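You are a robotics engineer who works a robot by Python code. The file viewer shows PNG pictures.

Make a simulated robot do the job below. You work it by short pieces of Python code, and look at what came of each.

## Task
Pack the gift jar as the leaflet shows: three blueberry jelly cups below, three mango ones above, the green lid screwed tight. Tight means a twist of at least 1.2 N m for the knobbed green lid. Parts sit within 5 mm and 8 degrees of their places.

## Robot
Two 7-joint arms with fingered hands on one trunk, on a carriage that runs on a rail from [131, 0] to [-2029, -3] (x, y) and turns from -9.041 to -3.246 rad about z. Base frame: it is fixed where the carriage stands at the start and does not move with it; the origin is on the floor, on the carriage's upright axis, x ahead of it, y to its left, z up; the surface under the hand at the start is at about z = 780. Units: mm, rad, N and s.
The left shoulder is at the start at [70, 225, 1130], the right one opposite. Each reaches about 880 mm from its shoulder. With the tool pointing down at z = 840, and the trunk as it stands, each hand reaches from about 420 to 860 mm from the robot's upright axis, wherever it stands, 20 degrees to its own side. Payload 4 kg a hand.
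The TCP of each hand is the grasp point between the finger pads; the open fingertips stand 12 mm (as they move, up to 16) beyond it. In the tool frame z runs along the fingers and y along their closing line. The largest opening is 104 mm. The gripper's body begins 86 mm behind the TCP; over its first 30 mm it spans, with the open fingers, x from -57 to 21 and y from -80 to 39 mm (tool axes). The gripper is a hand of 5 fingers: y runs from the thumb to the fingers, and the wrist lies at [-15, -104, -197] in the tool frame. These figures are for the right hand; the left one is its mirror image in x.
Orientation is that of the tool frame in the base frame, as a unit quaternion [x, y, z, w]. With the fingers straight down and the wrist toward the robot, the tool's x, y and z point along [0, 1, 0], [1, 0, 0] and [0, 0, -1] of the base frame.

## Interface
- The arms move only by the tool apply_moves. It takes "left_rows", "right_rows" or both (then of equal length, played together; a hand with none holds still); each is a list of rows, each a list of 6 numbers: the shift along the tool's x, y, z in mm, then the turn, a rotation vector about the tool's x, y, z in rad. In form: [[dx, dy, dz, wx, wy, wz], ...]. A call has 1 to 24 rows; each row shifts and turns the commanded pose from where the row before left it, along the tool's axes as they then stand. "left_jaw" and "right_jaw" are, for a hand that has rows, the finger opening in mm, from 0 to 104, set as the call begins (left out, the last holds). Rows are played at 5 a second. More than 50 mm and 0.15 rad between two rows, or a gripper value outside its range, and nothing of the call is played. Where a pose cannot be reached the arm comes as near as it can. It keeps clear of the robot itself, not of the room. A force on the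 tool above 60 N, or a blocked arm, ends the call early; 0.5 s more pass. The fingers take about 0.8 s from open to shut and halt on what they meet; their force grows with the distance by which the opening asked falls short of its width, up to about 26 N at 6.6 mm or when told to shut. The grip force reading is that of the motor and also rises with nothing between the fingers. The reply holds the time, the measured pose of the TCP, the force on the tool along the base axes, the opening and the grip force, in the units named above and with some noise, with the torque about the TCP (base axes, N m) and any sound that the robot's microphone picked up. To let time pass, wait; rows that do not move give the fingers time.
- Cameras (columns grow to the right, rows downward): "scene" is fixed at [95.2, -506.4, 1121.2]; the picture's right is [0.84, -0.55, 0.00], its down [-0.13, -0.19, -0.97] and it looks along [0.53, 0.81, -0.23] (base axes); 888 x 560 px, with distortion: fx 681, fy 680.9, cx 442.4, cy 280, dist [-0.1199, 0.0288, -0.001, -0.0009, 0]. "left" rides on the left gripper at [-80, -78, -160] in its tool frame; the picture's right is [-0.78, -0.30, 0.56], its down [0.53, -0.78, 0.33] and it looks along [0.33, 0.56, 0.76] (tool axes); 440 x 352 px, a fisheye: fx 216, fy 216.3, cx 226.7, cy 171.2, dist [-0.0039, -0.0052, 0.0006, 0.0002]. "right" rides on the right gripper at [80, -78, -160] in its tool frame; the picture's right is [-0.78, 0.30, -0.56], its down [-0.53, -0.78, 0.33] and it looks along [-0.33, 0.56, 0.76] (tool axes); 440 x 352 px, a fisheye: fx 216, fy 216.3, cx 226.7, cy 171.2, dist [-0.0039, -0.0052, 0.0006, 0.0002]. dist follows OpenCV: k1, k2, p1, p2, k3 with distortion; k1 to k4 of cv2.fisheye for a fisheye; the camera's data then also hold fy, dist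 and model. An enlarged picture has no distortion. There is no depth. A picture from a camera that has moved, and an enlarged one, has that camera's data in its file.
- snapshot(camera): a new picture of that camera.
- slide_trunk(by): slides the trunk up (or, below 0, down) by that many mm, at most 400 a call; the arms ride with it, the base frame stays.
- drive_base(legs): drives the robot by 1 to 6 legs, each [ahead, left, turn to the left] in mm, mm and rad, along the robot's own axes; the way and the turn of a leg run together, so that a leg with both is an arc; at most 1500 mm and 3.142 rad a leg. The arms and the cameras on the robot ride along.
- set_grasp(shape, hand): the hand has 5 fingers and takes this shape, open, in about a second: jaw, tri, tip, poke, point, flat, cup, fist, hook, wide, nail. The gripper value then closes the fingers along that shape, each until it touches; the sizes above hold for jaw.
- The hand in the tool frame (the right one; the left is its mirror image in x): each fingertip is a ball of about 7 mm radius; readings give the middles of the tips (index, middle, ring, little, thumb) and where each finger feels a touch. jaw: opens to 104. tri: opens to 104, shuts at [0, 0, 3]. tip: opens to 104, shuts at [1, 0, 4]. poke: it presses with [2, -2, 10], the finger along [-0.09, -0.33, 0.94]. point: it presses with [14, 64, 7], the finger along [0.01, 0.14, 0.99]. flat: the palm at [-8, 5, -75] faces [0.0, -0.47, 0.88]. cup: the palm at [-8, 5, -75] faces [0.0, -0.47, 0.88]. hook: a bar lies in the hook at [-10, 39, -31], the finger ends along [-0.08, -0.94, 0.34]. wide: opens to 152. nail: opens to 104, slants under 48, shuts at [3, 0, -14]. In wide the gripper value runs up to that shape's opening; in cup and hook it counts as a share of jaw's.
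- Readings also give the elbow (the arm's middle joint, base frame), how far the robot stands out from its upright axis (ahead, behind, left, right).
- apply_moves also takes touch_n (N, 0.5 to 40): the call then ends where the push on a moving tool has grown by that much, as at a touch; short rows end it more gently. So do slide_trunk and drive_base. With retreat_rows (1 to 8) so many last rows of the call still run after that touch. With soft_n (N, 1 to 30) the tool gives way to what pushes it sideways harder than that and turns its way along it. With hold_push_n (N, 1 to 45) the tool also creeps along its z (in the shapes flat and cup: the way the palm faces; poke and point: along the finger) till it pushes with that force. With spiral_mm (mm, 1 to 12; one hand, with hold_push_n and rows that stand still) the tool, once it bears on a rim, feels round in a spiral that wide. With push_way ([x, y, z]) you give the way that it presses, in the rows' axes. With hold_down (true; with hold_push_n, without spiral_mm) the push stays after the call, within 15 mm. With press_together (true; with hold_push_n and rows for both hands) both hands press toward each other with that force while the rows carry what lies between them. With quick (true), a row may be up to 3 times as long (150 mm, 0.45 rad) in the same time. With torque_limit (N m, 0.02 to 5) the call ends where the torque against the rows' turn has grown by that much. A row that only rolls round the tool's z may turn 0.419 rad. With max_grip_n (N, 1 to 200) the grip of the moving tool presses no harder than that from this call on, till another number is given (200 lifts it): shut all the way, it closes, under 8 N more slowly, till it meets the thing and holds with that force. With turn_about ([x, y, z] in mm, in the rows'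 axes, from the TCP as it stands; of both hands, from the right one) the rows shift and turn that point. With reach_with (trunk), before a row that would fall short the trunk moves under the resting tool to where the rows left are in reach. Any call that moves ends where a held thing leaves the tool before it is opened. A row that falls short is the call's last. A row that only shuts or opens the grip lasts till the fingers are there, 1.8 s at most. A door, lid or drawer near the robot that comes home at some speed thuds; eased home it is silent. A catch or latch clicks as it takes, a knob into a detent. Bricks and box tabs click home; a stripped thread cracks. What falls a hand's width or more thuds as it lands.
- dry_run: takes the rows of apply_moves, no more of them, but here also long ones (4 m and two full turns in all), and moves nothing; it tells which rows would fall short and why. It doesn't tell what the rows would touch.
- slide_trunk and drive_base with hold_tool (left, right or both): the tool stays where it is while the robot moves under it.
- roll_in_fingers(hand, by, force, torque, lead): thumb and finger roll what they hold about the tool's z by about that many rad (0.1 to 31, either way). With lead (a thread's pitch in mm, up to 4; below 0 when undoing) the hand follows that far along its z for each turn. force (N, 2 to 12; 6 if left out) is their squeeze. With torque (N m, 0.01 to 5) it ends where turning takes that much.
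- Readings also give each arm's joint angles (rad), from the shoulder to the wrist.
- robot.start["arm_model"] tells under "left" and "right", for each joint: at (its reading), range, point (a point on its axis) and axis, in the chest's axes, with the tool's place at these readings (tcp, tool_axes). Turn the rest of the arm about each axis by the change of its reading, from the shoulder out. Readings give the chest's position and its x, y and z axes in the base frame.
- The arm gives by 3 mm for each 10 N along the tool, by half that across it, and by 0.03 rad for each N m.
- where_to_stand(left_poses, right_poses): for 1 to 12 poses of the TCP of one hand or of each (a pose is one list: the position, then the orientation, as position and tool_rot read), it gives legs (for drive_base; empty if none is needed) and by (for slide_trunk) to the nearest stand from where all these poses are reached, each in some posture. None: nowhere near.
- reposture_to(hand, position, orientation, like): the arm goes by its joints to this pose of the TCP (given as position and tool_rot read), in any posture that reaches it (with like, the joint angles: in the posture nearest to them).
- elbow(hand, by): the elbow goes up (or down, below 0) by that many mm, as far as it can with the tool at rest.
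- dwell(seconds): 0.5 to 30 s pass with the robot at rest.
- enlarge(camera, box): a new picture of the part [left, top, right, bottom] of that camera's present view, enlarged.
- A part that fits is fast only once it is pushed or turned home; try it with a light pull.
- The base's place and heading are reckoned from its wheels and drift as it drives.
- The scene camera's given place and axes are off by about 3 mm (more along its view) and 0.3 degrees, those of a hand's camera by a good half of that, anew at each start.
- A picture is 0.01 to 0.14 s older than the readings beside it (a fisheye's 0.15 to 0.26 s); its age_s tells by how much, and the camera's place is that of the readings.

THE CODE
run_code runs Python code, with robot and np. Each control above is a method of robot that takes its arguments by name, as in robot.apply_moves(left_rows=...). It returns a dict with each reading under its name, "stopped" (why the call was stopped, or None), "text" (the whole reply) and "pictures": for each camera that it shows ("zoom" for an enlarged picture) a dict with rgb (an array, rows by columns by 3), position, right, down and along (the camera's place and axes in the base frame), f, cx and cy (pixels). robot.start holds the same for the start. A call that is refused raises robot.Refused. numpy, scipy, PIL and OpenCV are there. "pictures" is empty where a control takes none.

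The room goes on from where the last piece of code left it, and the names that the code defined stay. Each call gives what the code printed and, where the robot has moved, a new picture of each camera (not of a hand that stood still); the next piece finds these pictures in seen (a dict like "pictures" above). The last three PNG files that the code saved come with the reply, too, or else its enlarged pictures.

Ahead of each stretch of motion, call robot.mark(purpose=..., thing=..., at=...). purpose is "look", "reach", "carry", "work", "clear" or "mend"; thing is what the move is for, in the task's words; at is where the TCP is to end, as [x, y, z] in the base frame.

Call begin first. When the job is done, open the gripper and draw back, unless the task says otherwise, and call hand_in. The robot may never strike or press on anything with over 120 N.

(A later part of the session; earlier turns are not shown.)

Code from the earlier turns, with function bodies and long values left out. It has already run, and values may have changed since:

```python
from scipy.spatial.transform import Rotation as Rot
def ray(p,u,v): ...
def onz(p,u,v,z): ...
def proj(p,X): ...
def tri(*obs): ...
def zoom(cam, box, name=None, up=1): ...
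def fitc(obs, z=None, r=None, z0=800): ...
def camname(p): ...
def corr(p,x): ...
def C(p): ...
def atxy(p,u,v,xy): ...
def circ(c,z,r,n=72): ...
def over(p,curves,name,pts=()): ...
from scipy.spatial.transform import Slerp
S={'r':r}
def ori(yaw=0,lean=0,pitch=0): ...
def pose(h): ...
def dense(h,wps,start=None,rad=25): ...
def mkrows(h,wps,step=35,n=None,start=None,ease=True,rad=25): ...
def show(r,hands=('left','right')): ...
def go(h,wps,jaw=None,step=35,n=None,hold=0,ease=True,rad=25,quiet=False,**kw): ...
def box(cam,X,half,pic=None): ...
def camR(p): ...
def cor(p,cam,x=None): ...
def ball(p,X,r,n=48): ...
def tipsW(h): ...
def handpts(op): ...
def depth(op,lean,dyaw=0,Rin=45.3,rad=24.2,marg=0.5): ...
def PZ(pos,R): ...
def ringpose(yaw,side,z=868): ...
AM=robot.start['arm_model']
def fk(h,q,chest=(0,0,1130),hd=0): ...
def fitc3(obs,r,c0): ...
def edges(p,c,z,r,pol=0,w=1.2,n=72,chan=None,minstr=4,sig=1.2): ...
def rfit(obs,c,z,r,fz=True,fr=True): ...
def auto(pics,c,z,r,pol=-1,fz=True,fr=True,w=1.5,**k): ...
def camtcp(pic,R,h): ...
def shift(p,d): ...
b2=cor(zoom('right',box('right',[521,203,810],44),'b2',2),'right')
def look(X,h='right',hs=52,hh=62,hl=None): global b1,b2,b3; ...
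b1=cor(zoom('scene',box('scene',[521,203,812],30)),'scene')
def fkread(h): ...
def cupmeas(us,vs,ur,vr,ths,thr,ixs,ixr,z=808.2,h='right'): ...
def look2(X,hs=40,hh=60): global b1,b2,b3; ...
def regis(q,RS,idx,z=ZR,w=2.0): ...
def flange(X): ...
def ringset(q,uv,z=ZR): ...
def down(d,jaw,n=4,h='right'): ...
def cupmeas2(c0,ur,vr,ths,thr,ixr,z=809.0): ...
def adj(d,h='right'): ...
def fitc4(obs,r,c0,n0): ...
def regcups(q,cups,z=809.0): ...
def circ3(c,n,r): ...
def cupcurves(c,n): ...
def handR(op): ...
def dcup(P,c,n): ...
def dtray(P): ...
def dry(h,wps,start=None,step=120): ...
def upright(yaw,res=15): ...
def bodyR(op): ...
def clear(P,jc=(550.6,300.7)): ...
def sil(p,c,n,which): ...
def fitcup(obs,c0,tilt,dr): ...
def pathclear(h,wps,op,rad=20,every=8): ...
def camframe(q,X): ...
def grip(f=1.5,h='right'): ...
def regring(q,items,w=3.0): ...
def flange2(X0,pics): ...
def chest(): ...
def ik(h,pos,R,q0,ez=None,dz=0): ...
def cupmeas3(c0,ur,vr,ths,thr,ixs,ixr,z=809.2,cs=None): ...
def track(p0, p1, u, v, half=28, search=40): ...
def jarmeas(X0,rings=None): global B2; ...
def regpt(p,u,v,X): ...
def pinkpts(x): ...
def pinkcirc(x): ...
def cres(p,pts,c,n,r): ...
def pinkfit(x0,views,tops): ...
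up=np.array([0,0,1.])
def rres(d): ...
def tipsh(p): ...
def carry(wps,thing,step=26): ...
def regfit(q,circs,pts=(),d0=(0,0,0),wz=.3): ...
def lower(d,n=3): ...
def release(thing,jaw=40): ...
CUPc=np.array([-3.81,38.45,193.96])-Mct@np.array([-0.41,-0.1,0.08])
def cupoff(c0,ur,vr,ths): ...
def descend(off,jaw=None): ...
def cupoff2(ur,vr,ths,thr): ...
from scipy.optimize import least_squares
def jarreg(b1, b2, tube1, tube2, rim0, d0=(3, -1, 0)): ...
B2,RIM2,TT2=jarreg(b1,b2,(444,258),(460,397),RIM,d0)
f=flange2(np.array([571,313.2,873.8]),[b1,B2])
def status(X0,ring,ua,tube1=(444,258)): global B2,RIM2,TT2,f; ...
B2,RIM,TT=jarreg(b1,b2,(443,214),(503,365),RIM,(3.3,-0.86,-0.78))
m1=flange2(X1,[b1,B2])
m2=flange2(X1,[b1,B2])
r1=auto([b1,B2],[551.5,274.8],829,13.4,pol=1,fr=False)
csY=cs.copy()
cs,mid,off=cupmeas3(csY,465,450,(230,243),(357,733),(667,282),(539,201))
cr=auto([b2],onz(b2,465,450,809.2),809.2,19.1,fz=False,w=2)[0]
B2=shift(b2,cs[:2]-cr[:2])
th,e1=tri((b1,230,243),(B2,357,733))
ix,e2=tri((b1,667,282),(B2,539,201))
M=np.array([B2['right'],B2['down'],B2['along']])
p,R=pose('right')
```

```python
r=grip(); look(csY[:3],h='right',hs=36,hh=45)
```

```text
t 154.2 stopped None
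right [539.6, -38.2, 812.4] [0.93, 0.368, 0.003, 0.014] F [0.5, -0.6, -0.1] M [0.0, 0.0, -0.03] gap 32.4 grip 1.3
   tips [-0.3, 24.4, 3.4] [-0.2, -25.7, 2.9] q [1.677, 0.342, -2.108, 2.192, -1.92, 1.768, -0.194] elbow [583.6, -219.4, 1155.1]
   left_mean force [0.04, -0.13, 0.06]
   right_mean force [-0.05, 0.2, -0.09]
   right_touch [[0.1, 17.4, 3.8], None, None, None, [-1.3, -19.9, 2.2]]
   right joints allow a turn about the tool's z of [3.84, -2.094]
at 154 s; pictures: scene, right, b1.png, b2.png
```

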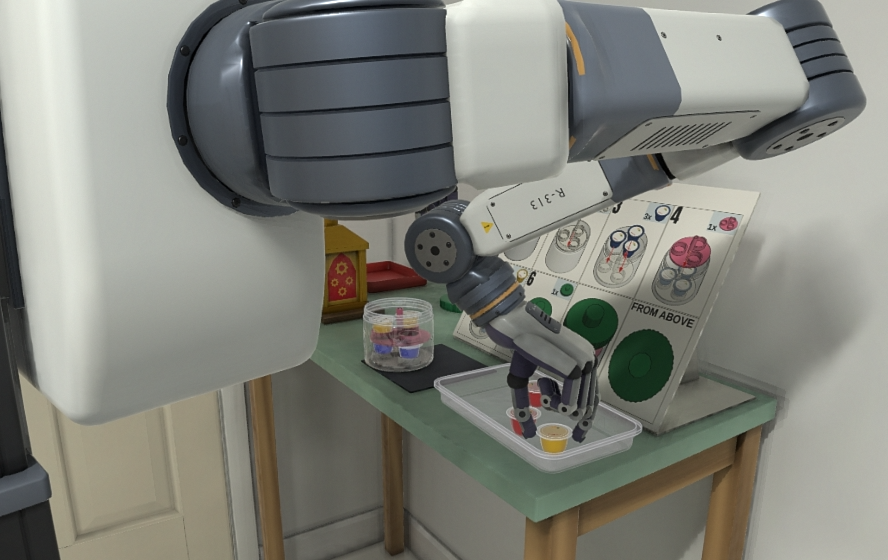

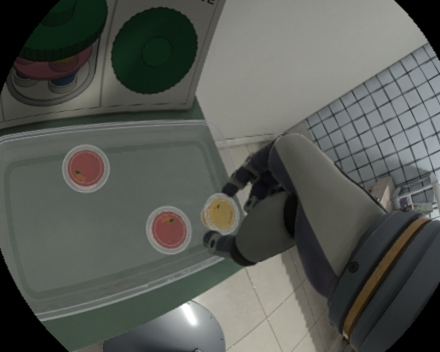

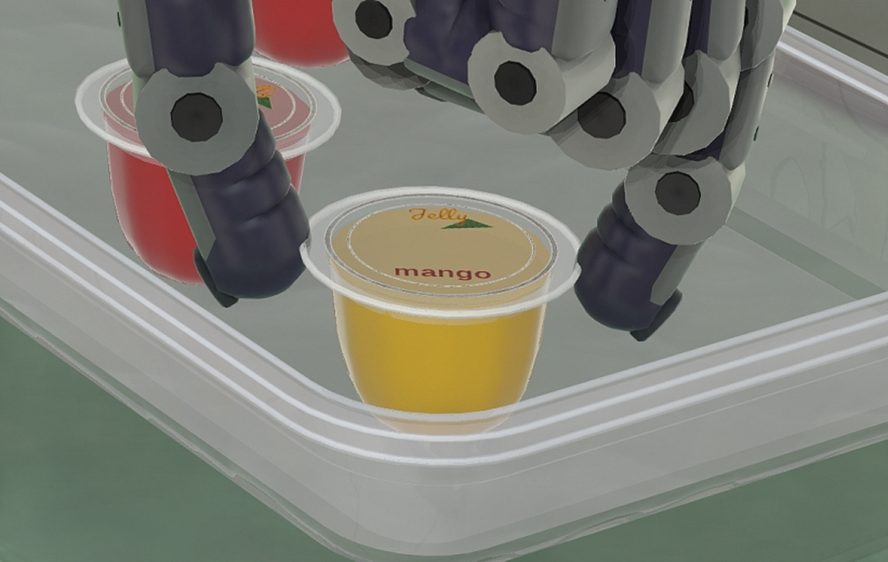

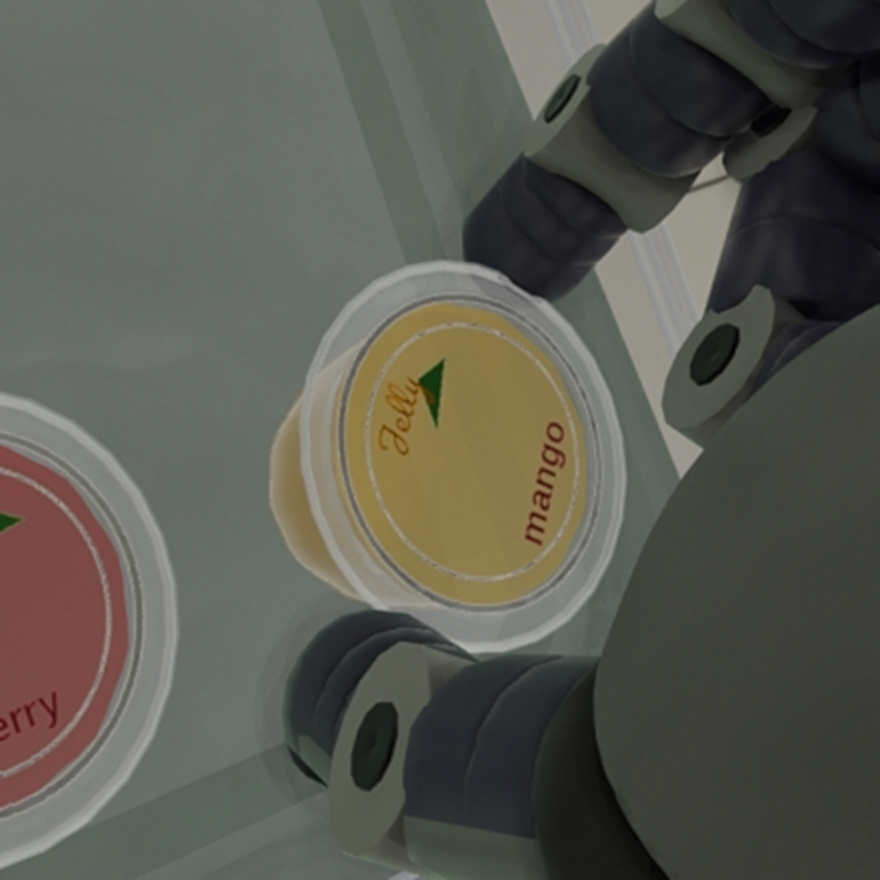

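```python
p,R=pose('right')
T=np.array([548.6,275.3,880.])
wps=[([p[0],p[1],855],ori(-47,0,-1.5)),([545,60,893],ori(-32,0,-1.5)),([548,190,914],ori(-9,0,-1.5)),([T[0],T[1],914],ori(-1,0,-1.5)),(T,ori(-1,0,-1.5))]
carry(wps,'third mango jelly cup',step=28)
```

```text
6 rows: every row is in reach
right 
{'jar': (9.0, 0.98), 'table': (17.8, 0.0), 'tray': (0.0, 0.0), 'leaflet': (97.7, 0.0)}
t 158.2 stopped None
right [548.2, 277.0, 880.8] [0.714, 0.7, 0.01, 0.01] F [0.1, 0.9, 0.6] M [-0.01, 0.01, 0.04] gap 32.2 grip 1.5
   tips [-0.2, 22.7, 3.2] [-1.0, -26.7, 3.0] q [1.515, -0.206, -1.688, 1.518, -2.238, 1.738, -1.171] elbow [541.4, -37.6, 1111.1]
   left_mean force [-0.12, -0.34, -0.05]
   right_mean force [-0.13, -0.07, -0.75]
   right_touch [[1.1, 18.0, 3.3], None, None, None, [-0.9, -20.0, 3.4]]
   right joints allow a turn about the tool's z of [0.524, -1.571]
at 158 s; pictures: scene, right, b1.png, b2.png
```

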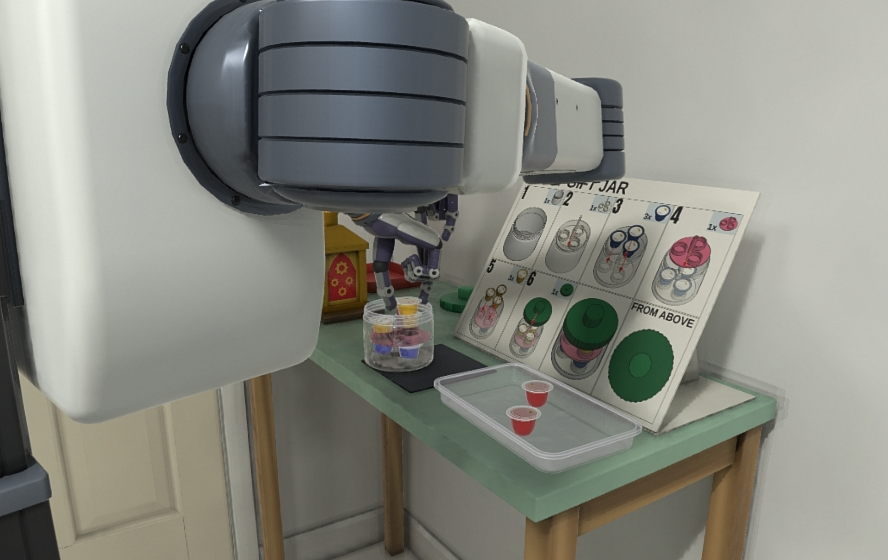

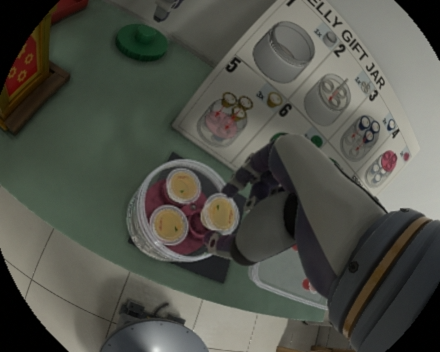

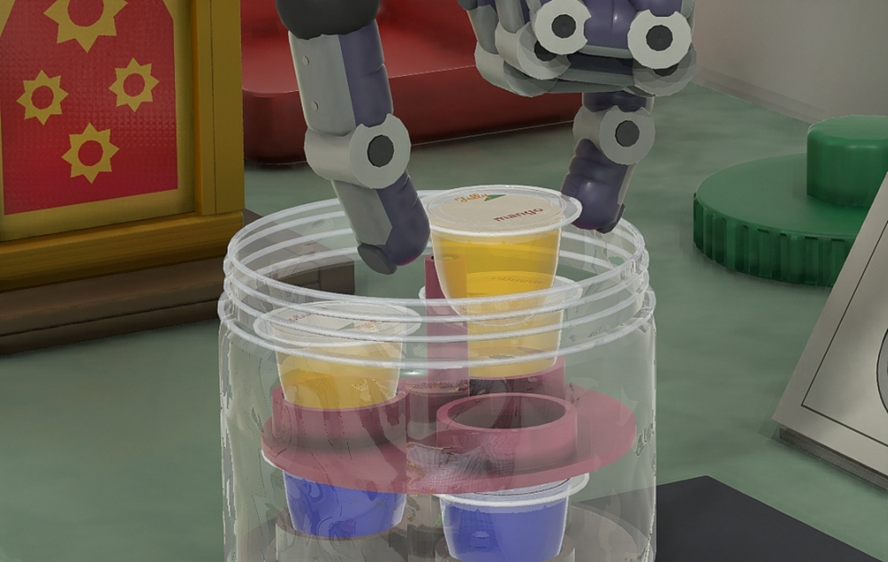

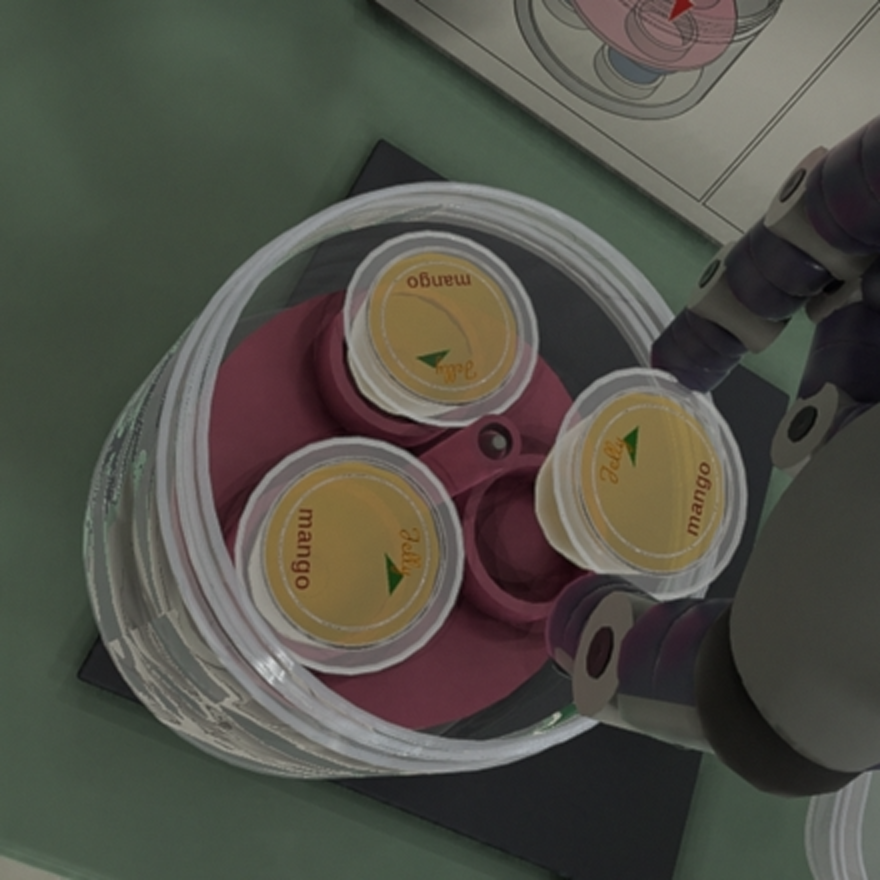

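```python
def status1(X0,u1,u2,ut):
    global B2,f,RIM2,TT2
    a1=auto([b2],onz(b2,*u1,m1[2]),m1[2],19.2,fz=False,fr=True,w=3)[0]; a2=auto([b2],onz(b2,*u2,m2[2]),m2[2],19.2,fz=False,fr=True,w=3)[0]
    print(m1-a1,m2-a2)
    d0=list((m1[:2]-a1[:2]+m2[:2]-a2[:2])/2)+[0]; q=shift(b2,d0)
    T=auto([q],onz(q,*ut,859.26),859.26,3.05,pol=1,fz=False,fr=False,w=1.0)[0]
    B2,RIM2,TT2=jarreg(b1,b2,tuple(proj(b1,TT)[0]),tuple(proj(q,T[:3])[0]),RIM,d0)
    f=flange2(X0,[b1,B2])
    g=(45.6-19.25-np.linalg.norm(f[:2]-RIM2[:2]),np.linalg.norm(f[:2]-TT2[:2])-24.05)
    rr=auto([b1,B2],r1[0],r1[0][2],13.4,pol=1,fr=False,w=1.0)[0]
    print('to rim, tube',np.round(g,2),'ring',rr,'ring off',f[:2]-rr[:2])
    over(B2,[circ(f,f[2],19.25),circ(RIM2,RIM2[2],45.6),circ(RIM2,RIM2[2],47.63),circ(TT2,TT2[2],4.8),circ(m1,m1[2],19.3),circ(m2,m2[2],19.3),circ(rr,rr[2],13.4)],'o2',[TT2]); return g
X0,e=tri((b1,497,210),(b2,648,485)); print(X0,e)
g=status1(X0+[2,0,-1],(348,555),(441,330),(495,441))
```

```text
[548.33 275.39 875.55] [1.45, 1.45]
[2.57 2.19 0.   0.02] [ 2.23  1.83  0.   -0.  ]
shift [ 2.56  1.61 -0.32] rim [548.62 301.11 862.36] ri 45.78 tube [550.39 299.99 859.2 ] tube-rim [ 1.77 -1.12] 66 26 33 0.27
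flange [550.87 276.93 875.12  19.35] (array([550.7 , 277.08, 875.4 ]), array([-0.97, -0.22]), 0.29)
to rim, tube [ 2.06 -0.99] ring [551.25 274.57 828.85  13.4 ] ring off [-0.38  2.36]
at 158 s; pictures: o2.png
```

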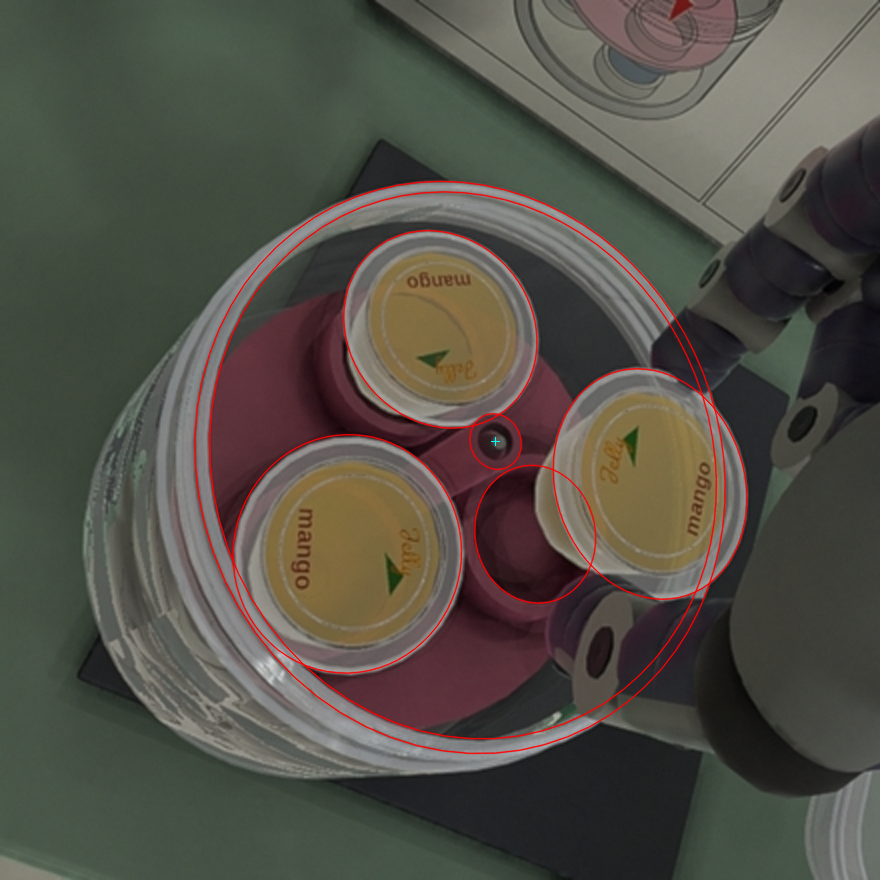

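```python
lower([-0.2,-1.7,-8.6])
```

```text
t 159.6 stopped None
right [548.2, 273.4, 872.4] [0.714, 0.7, 0.01, 0.01] F [0.3, 0.1, 0.5] M [0.01, 0.01, -0.03] gap 32.2 grip 1.9
   tips [-0.2, 22.7, 3.2] [-1.0, -26.7, 3.0] q [1.461, -0.197, -1.67, 1.522, -2.297, 1.758, -1.185] elbow [542.8, -38.2, 1093.8]
   left_mean force [0.08, 0.33, 0.04]
   right_mean force [0.23, -0.09, -0.33]
   right_touch [[0.5, 17.1, 4.3], None, None, None, [-1.6, -20.2, 3.1]]
   right joints allow a turn about the tool's z of [0.524, -1.571]
at 160 s; pictures: scene, right, b1.png, b2.png
```

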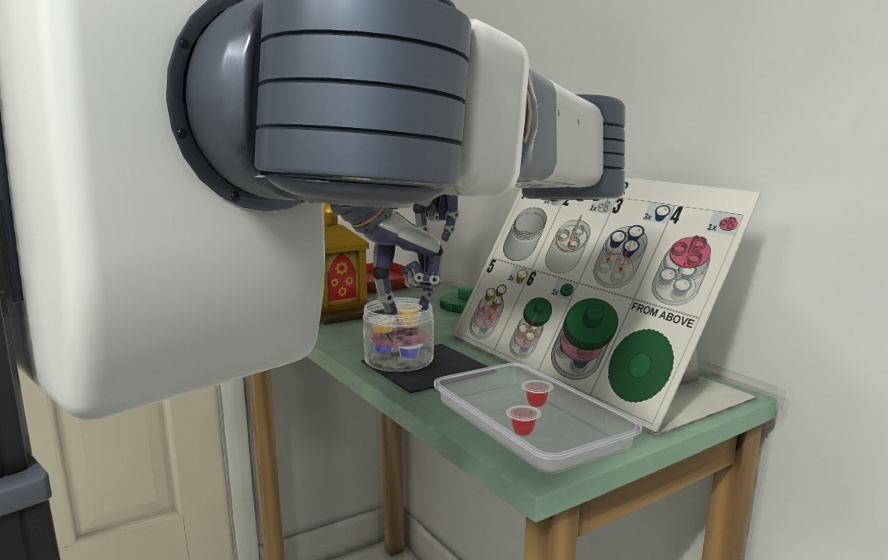

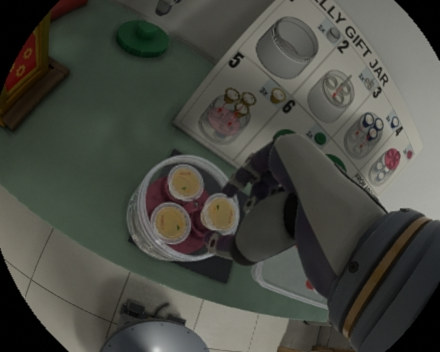

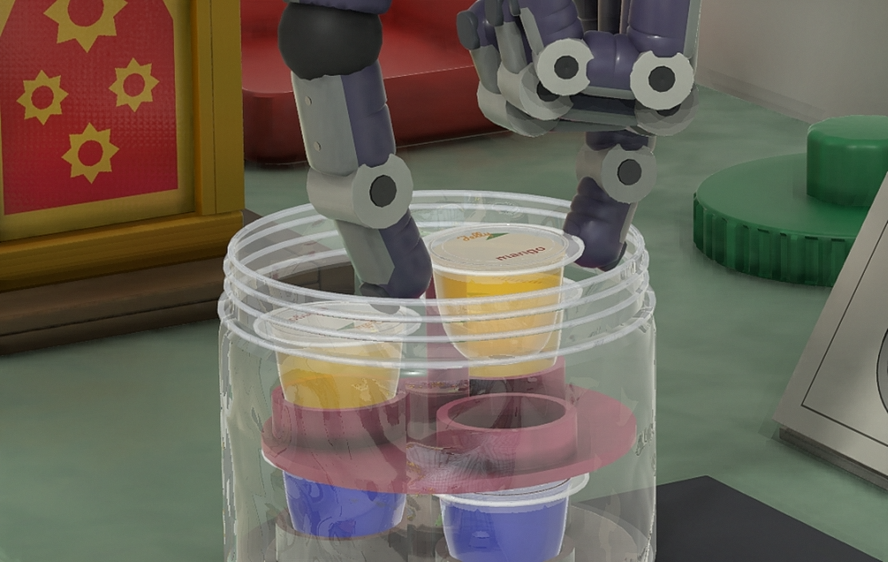

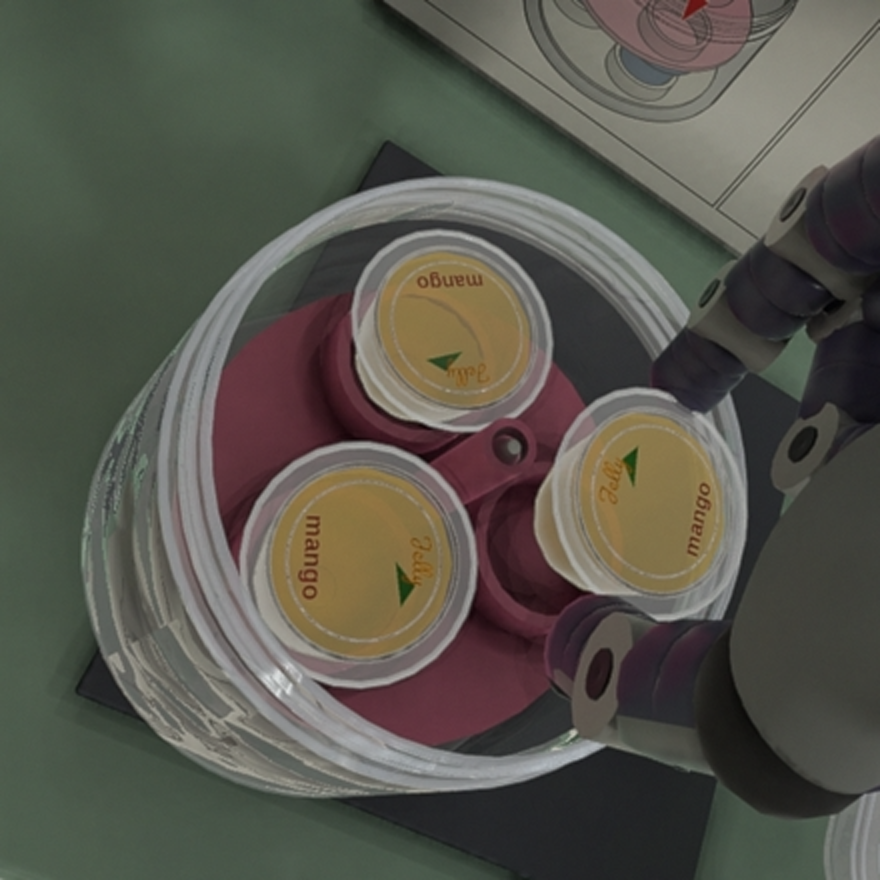

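```python
g=status1(np.array([550.6,275.3,866.6]),(358,566),(453,330),(509,447))
for q in (b1,B2): print(auto([q],f,f[2],19.35,fz=False,fr=True,w=1.2))
```

```text
[ 2.04  3.97  0.   -0.08] [ 1.48  3.63  0.   -0.11]
shift [ 2.47  3.01 -1.36] rim [548.64 301.05 862.36] ri 45.72 tube [550.43 300.09 859.16] tube-rim [ 1.79 -0.96] 61 28 33 0.24
flange [551.08 275.39 866.45  19.35] (array([550.97, 275.49, 866.62]), array([-0.94,  0.39]), 0.32)
to rim, tube [0.58 0.66] ring [551.32 274.44 828.9   13.4 ] ring off [-0.24  0.95]
(array([549.97, 275.47, 866.45,  18.59]), 0.08, 43)
(array([551.11, 275.41, 866.45,  19.33]), 0.09, 64)
at 160 s; pictures: o2.png
```

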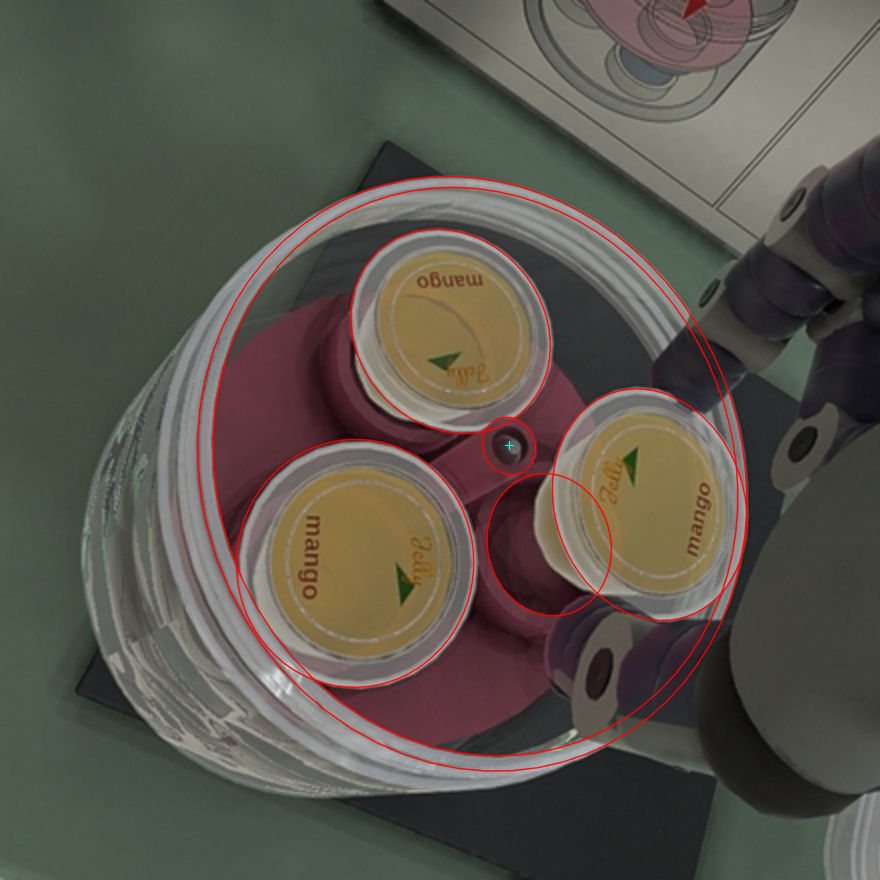

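```python
release('third mango jelly cup',39.5)
```

```text
t 161.2 stopped None
right [548.1, 273.5, 872.5] [0.714, 0.7, 0.01, 0.01] F [-0.9, 0.3, 0.3] M [0.0, -0.01, 0.0] gap 38.7 grip 0.1
   tips [-0.5, 26.6, 3.4] [-1.1, -29.5, 3.2] q [1.461, -0.197, -1.67, 1.522, -2.295, 1.758, -1.185] elbow [542.8, -38.2, 1093.8]
   left_mean force [0.07, 0.07, -0.03]
   right_mean force [-0.43, 0.22, 0.26]
   right_touch [[-4.7, 31.0, 8.2], None, None, None, None]
   right joints allow a turn about the tool's z of [0.524, -1.571]
at 161 s; pictures: scene, right, b1.png, b2.png
```

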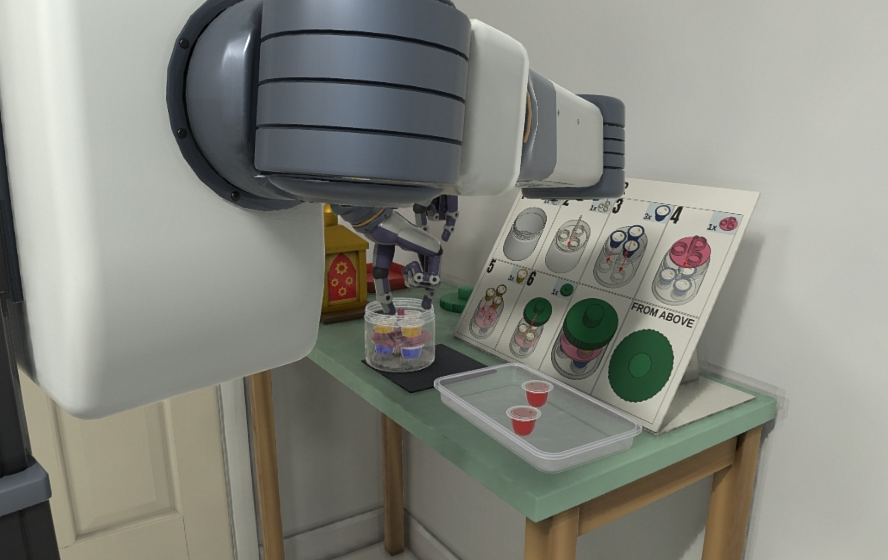

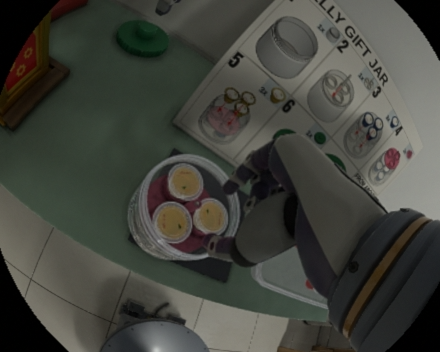

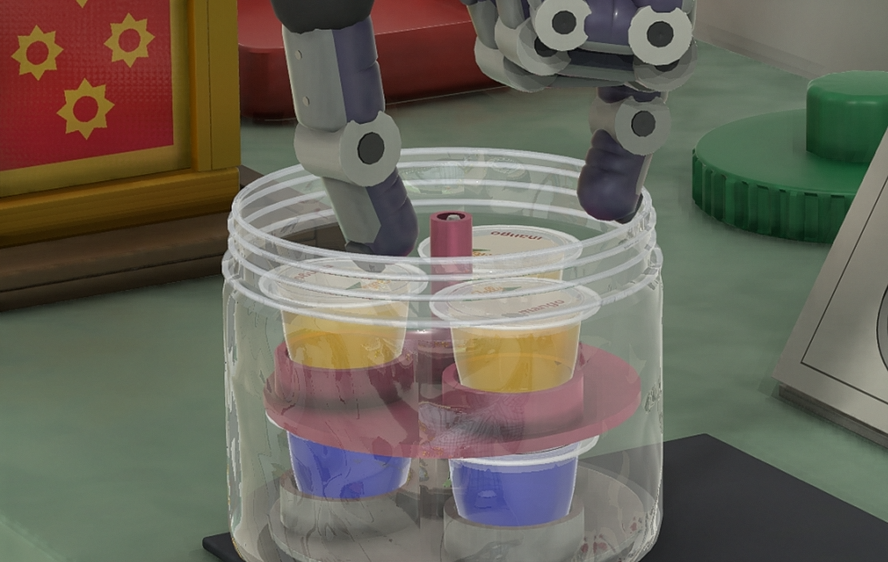

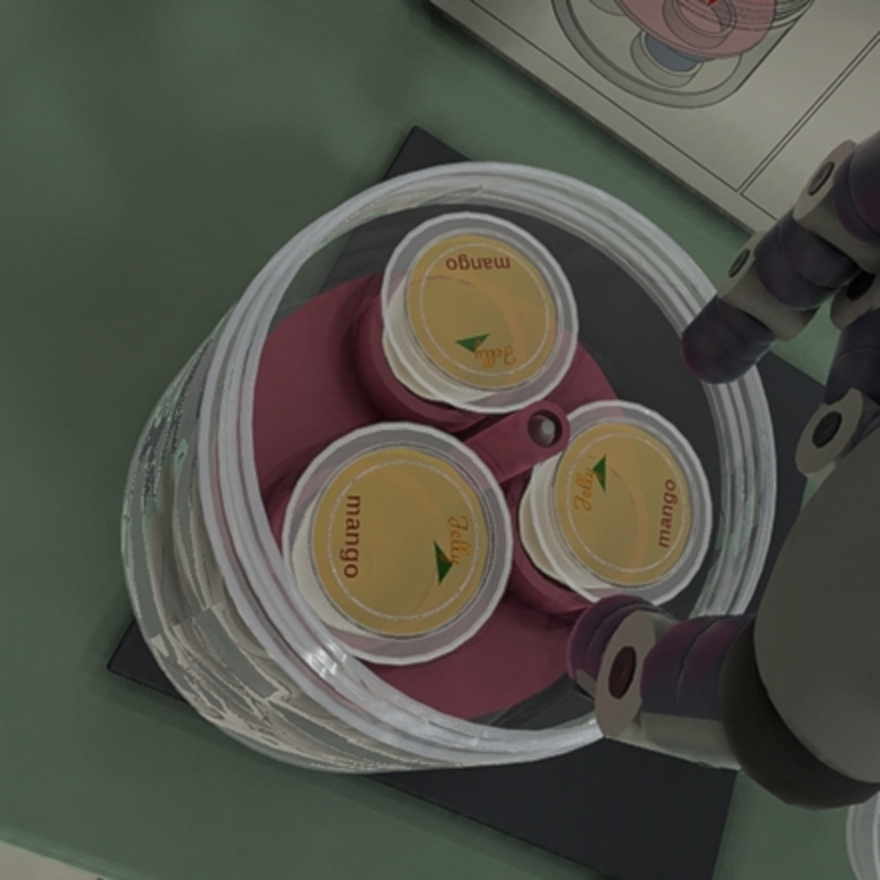

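```python
B2,RIM,TT=jarreg(b1,b2,(452,216),(544,428),[550,300.3,862.36],(2.5,3,-1.3))
ms=[]
for a,b in (((342,280),(397,542)),((503,247),(481,312)),((516,302),(617,507))):
    X1,e=tri((b1,*a),(B2,*b)); ms.append(flange2(X1,[b1,B2]))
L0=np.array([807.5,496.5,795])
l1=cor(zoom('scene',box('scene',L0,28),'l1'),'scene')
l2=cor(zoom('left',box('left',L0,62),'l2',2),'left')
l3=cor(zoom('right',box('right',L0,36),'l3',2),'right')
```

```text
shift [ 2.17  1.33 -1.37] rim [549.6  298.78 862.36] ri 45.61 tube [551.23 297.38 859.21] tube-rim [ 1.63 -1.39] 58 27 30 0.23
flange [528.92 307.79 844.84  19.35] (array([528.88, 307.79, 844.96]), array([-0.45, -0.83]), 0.22)
flange [572.42 311.51 845.02  19.35] (array([572.45, 311.47, 844.89]), array([ 0.15, -1.02]), 0.25)
flange [553.07 272.43 844.81  19.35] (array([552.99, 272.44, 844.87]), array([-0.28, -0.58]), 0.21)
at 161 s; pictures: l1.png, l2.png, l3.png
```

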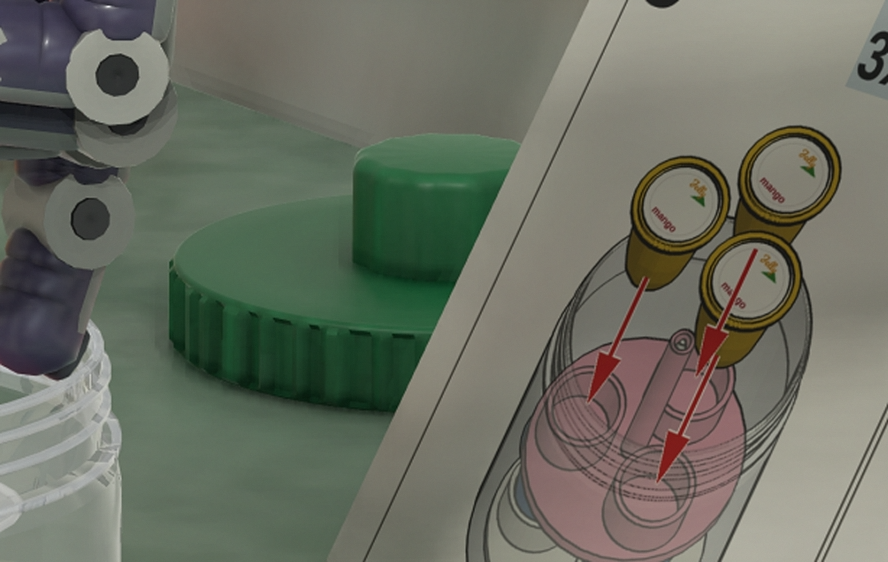

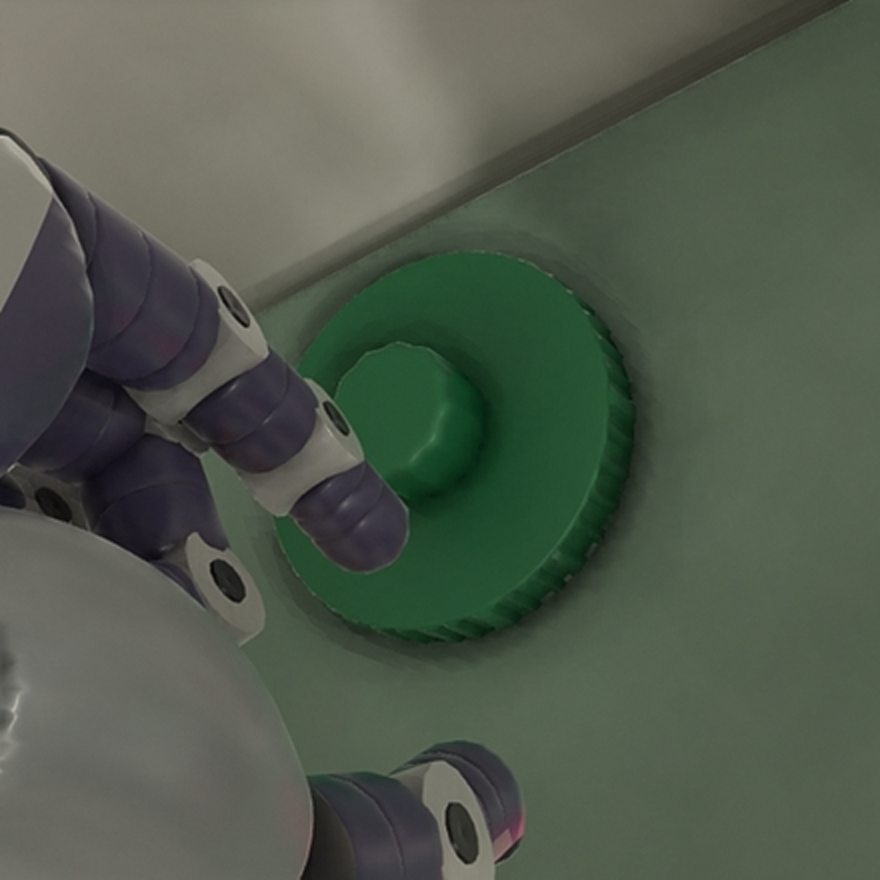

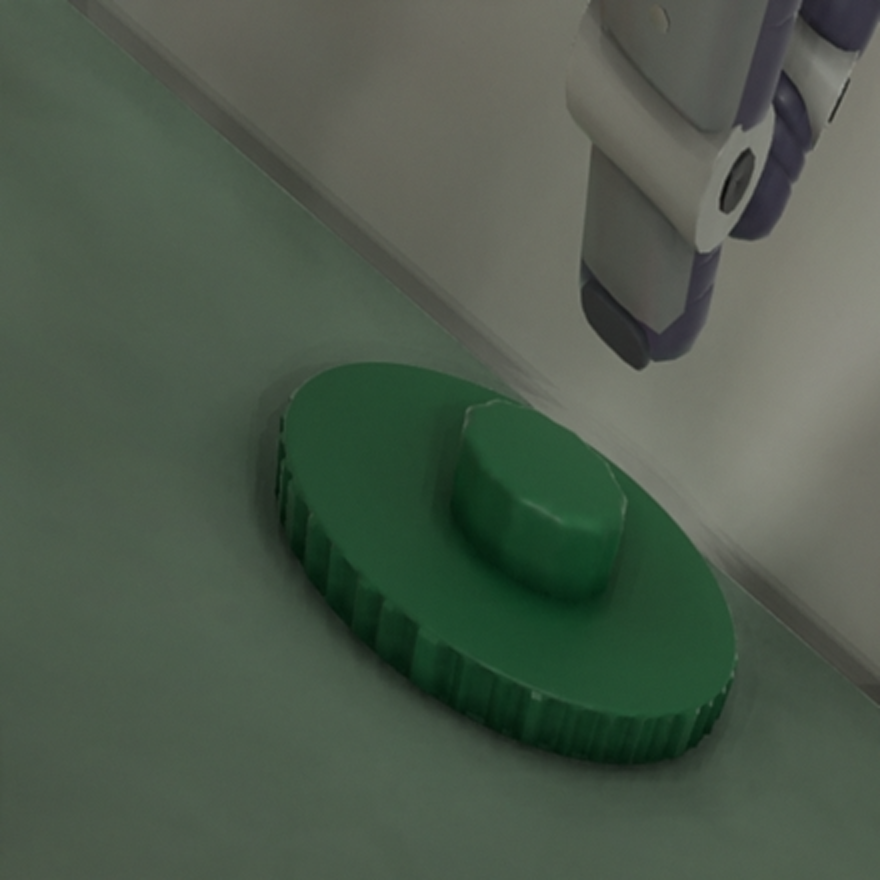

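```python
print([onz(l2,u,v,780).round(1) for u,v in ((848,0),(560,152),(250,315))],[onz(l3,u,v,780).round(1) for u,v in ((70,0),(400,290),(880,737))])
top2=[(470,251),(400,268),(340,313),(303,360),(275,520),(290,565),(340,610),(400,628),(480,603),(560,540),(600,455),(606,370),(570,290),(520,258)]
top3=[(360,363),(310,378),(286,410),(290,470),(340,555),(420,635),(530,690),(640,716),(710,700),(735,650),(715,580),(670,515),(430,372)]
top1=[(171,262),(200,222),(280,200),(345,192),(200,293),(300,322),(410,332)]
bot2=[(635,420),(625,480),(580,570),(500,628),(440,642)]; bot3=[(278,510),(330,607),(420,690),(520,742),(620,765),(690,750)]; bot1=[(170,338),(220,378),(300,400),(390,411)]
kt2=[(400,342),(365,352),(340,382),(435,352)]; kt3=[(500,400),(468,408),(570,430),(612,465),(626,500)]; kt1=[(356,152),(400,136),(450,133),(515,141)]
kb2=[(485,415),(475,462),(440,492),(410,503)]; kb3=[(453,510),(480,555),(530,590),(580,602),(612,585)]; kb1=[(354,262),(400,277),(455,282)]
def lres(x):
    c=x[:2]; L2=shift(l2,x[8:10]); L3=shift(l3,x[10:12]); o=list(.15*x[8:12])
    for q,a,b,cc,d in ((l1,top1,bot1,kt1,kb1),(L2,top2,bot2,kt2,kb2),(L3,top3,bot3,kt3,kb3)):
        o+=cres(q,a,np.r_[c,x[2]],up,x[3])+cres(q,b,np.r_[c,780.],up,x[4])+cres(q,cc,np.r_[c,x[5]],up,x[6])+cres(q,d,np.r_[c,x[2]],up,x[7])
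    return o
s=least_squares(lres,[807.5,496.5,795,51,52,814,16.5,17,0,0,0,0]); print(s.x,np.sqrt(np.mean(s.fun**2)))
LID=s.x.copy()
cu=[circ(LID,LID[2],LID[3]),circ(LID,780,LID[4]),circ(LID,LID[5],LID[6]),circ(LID,LID[2],LID[7])]
over(l1,cu,'o1'); over(shift(l2,LID[8:10]),cu,'o2'); over(shift(l3,LID[10:12]),cu,'o3')
```

```text
[array([881.2, 362. , 780. ]), array([881. , 445.5, 780. ]), array([881. , 555.3, 780. ])] [array([881.5, 654.3, 780. ]), array([880.3, 570.1, 780. ]), array([867.6, 412.5, 780. ])]
[805.16 493.52 794.83  51.49  51.78 814.21  18.08  18.07  -3.04  -2.68  -3.17  -1.99] 0.46631961503298863
at 161 s; pictures: o1.png, o2.png, o3.png
```

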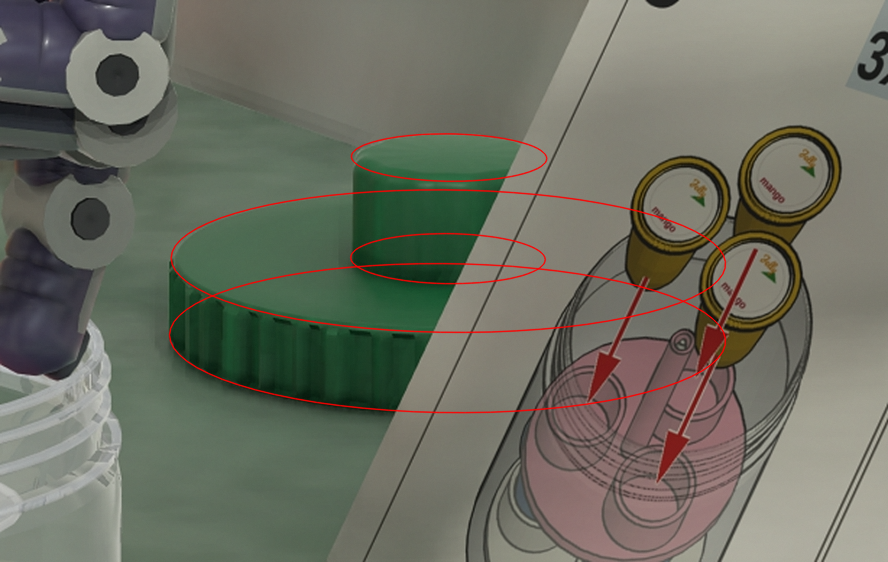

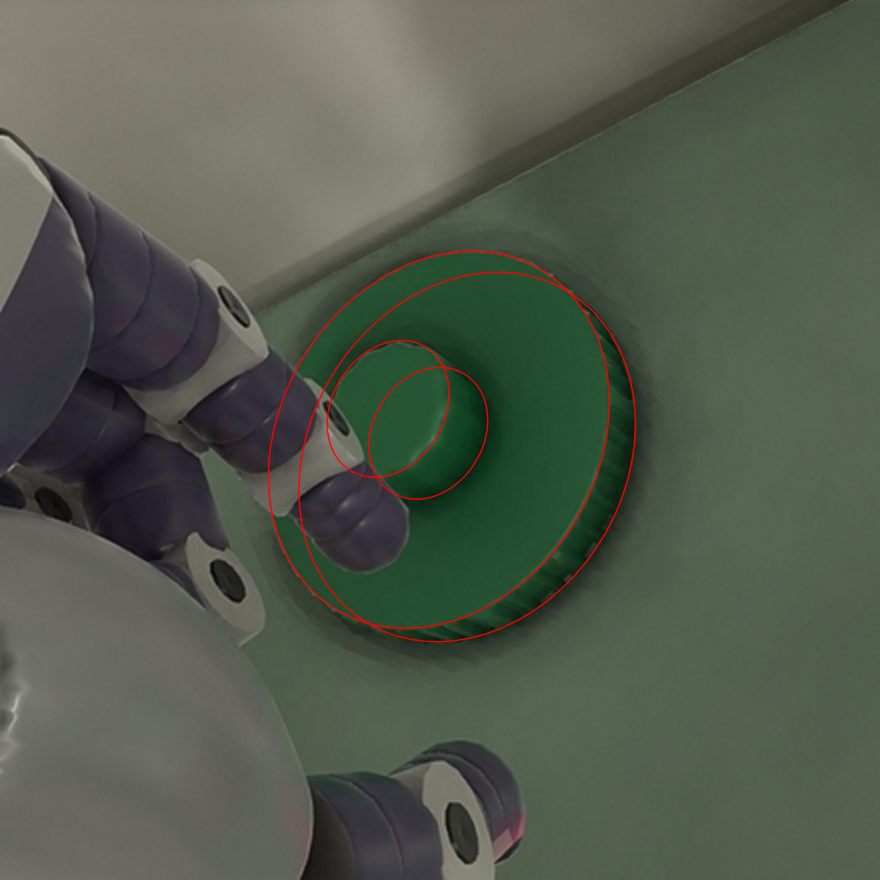

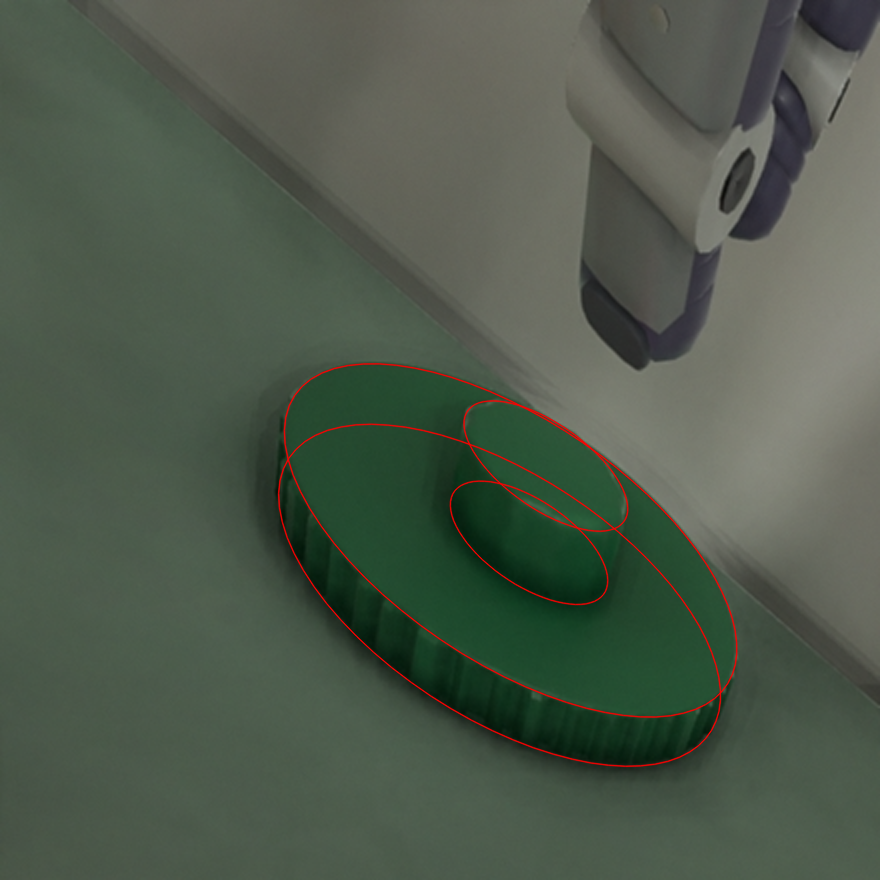

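```python
def Rj(phi,th):
    f=np.radians(phi); t=np.radians(th)
    z=np.array([np.cos(f)*np.cos(t),np.sin(f)*np.cos(t),-np.sin(t)]); y=np.array([np.sin(f),-np.cos(f),0]); return Rot.from_matrix(np.stack([np.cross(y,z),y,z],1))
q0=np.array(S['r']['right_joint angles'])
for phi in (45,60,75,90):
  for th in (15,25):
    for ez in (900,1000):
        q=q0.copy()
        p,R=pose('right'); Rt=Rj(phi,th); sl=Slerp([0,1],Rot.concatenate([R,Rt]))
        for t in np.linspace(0.1,1,10): q,e,err=ik('right',p+(np.array([549.6,298.8,828])-p)*t,sl(t),q,ez=1090+(ez-1090)*t)
        print(phi,th,ez,q.round(2),e.round(),round(err,1))
```

```text
45 15 900 [ 0.79 -0.2  -1.74  1.45 -3.67  1.83 -0.03] [450. -63. 900.] 0.0
45 15 1000 [ 1.17 -0.33 -2.11  1.45 -3.09  1.93  0.38] [ 493.  -11. 1000.] 0.0
45 25 900 [ 0.78 -0.2  -1.64  1.49 -3.57  1.85 -0.21] [449. -62. 900.] 0.0
45 25 1000 [ 1.16 -0.3  -1.99  1.49 -3.02  1.91  0.21] [ 500.  -20. 1000.] 0.0
60 15 900 [ 0.82 -0.03 -1.74  1.62 -3.69  1.59 -0.09] [ 477. -115.  900.] 0.0
60 15 1000 [ 1.19 -0.16 -2.1   1.62 -3.28  1.73  0.3 ] [ 524.  -59. 1000.] 0.0
60 25 900 [ 0.81 -0.04 -1.65  1.67 -3.56  1.62 -0.3 ] [ 475. -111.  900.] 0.0
60 25 1000 [ 1.18 -0.13 -1.99  1.67 -3.17  1.71  0.1 ] [ 528.  -67. 1000.] 0.0
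75 15 900 [ 0.82  0.13 -1.69  1.73 -3.72  1.25 -0.16] [ 490. -167.  900.] 0.0
75 15 1000 [ 1.19  0.01 -2.08  1.73 -3.46  1.44  0.23] [ 545. -113. 1000.] 0.0
75 25 900 [ 0.81  0.11 -1.6   1.77 -3.53  1.31 -0.41] [ 489. -161.  900.] 0.0
75 25 1000 [ 1.19  0.03 -1.97  1.77 -3.3   1.42 -0.01] [ 547. -119. 1000.] 0.0
90 15 900 [ 0.79  0.26 -1.59  1.75 -3.7   0.86 -0.25] [ 492. -211.  900.] 0.0
90 15 1000 [ 1.19  0.16 -2.03  1.75 -3.62  1.07  0.19] [ 556. -164. 1000.] 0.0
90 25 900 [ 0.79  0.24 -1.51  1.8  -3.45  0.95 -0.58] [ 492. -204.  900.] 0.0
90 25 1000 [ 1.18  0.18 -1.93  1.8  -3.39  1.06 -0.12] [ 556. -169. 1000.] 0.0
at 161 s; pictures: none, as the robot has not moved
```

```python
RG=np.array(AM['right']['range'])
def marg(q): return float(np.minimum(q-RG[:,0],RG[:,1]-q).min())
for phi in (45,55,65,75,90):
  for th in (15,25,35):
    best=None
    for ez in (1000,1050,1100,1150,1200,1250):
        q=q0.copy()
        p,R=pose('right'); Rt=Rj(phi,th); sl=Slerp([0,1],Rot.concatenate([R,Rt]))
        for t in np.linspace(0.2,1,5): q,e,err=ik('right',p+(np.array([549.6,298.8,828])-p)*t,sl(t),q,ez=1090+(ez-1090)*t)
        if err<.5 and (best is None or marg(q)>best[0]): best=(marg(q),q.round(2),e.round())
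    print(phi,th,round(best[0],2),best[1],best[2])
```

```text
45 15 -0.04 [ 1.33 -0.44 -2.27  1.45 -2.8   1.89  0.59] [ 489.   21. 1050.]
45 25 0.02 [ 1.33 -0.38 -2.14  1.49 -2.76  1.86  0.4 ] [ 501.    7. 1050.]
45 35 0.06 [ 1.33 -0.34 -2.02  1.5  -2.69  1.85  0.21] [ 508.   -2. 1050.]
55 15 -0.08 [ 1.51 -0.48 -2.42  1.57 -2.73  1.73  0.75] [ 491.   31. 1100.]
55 25 0.01 [ 1.5  -0.39 -2.28  1.62 -2.7   1.69  0.52] [ 510.   10. 1100.]
55 35 0.07 [ 1.5  -0.33 -2.16  1.62 -2.61  1.66  0.3 ] [ 520.   -4. 1100.]
65 15 -0.08 [ 1.51 -0.37 -2.42  1.67 -2.94  1.64  0.7 ] [ 516.    2. 1100.]
65 25 -0.01 [ 1.51 -0.28 -2.28  1.71 -2.88  1.58  0.45] [ 531.  -20. 1100.]
65 35 0.1 [ 1.5  -0.23 -2.16  1.72 -2.76  1.55  0.22] [ 539.  -33. 1100.]
75 15 -0.08 [ 1.68 -0.47 -2.61  1.73 -2.94  1.48  0.95] [ 496.   29. 1150.]
75 25 -0.04 [ 1.67 -0.33 -2.44  1.77 -2.91  1.4   0.63] [ 525.   -8. 1150.]
75 35 0.08 [ 1.66 -0.25 -2.3   1.78 -2.78  1.34  0.34] [ 538.  -29. 1150.]
90 15 -0.45 [ 1.68 -0.31 -2.63  1.75 -3.31  1.31  0.92] [ 530.  -15. 1150.]
90 25 -0.25 [ 1.85 -0.45 -2.68  1.8  -3.11  1.18  0.95] [ 496.   19. 1200.]
90 35 -0.12 [ 1.83 -0.29 -2.49  1.82 -2.98  1.06  0.54] [ 527.  -22. 1200.]
at 161 s; pictures: none, as the robot has not moved
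```

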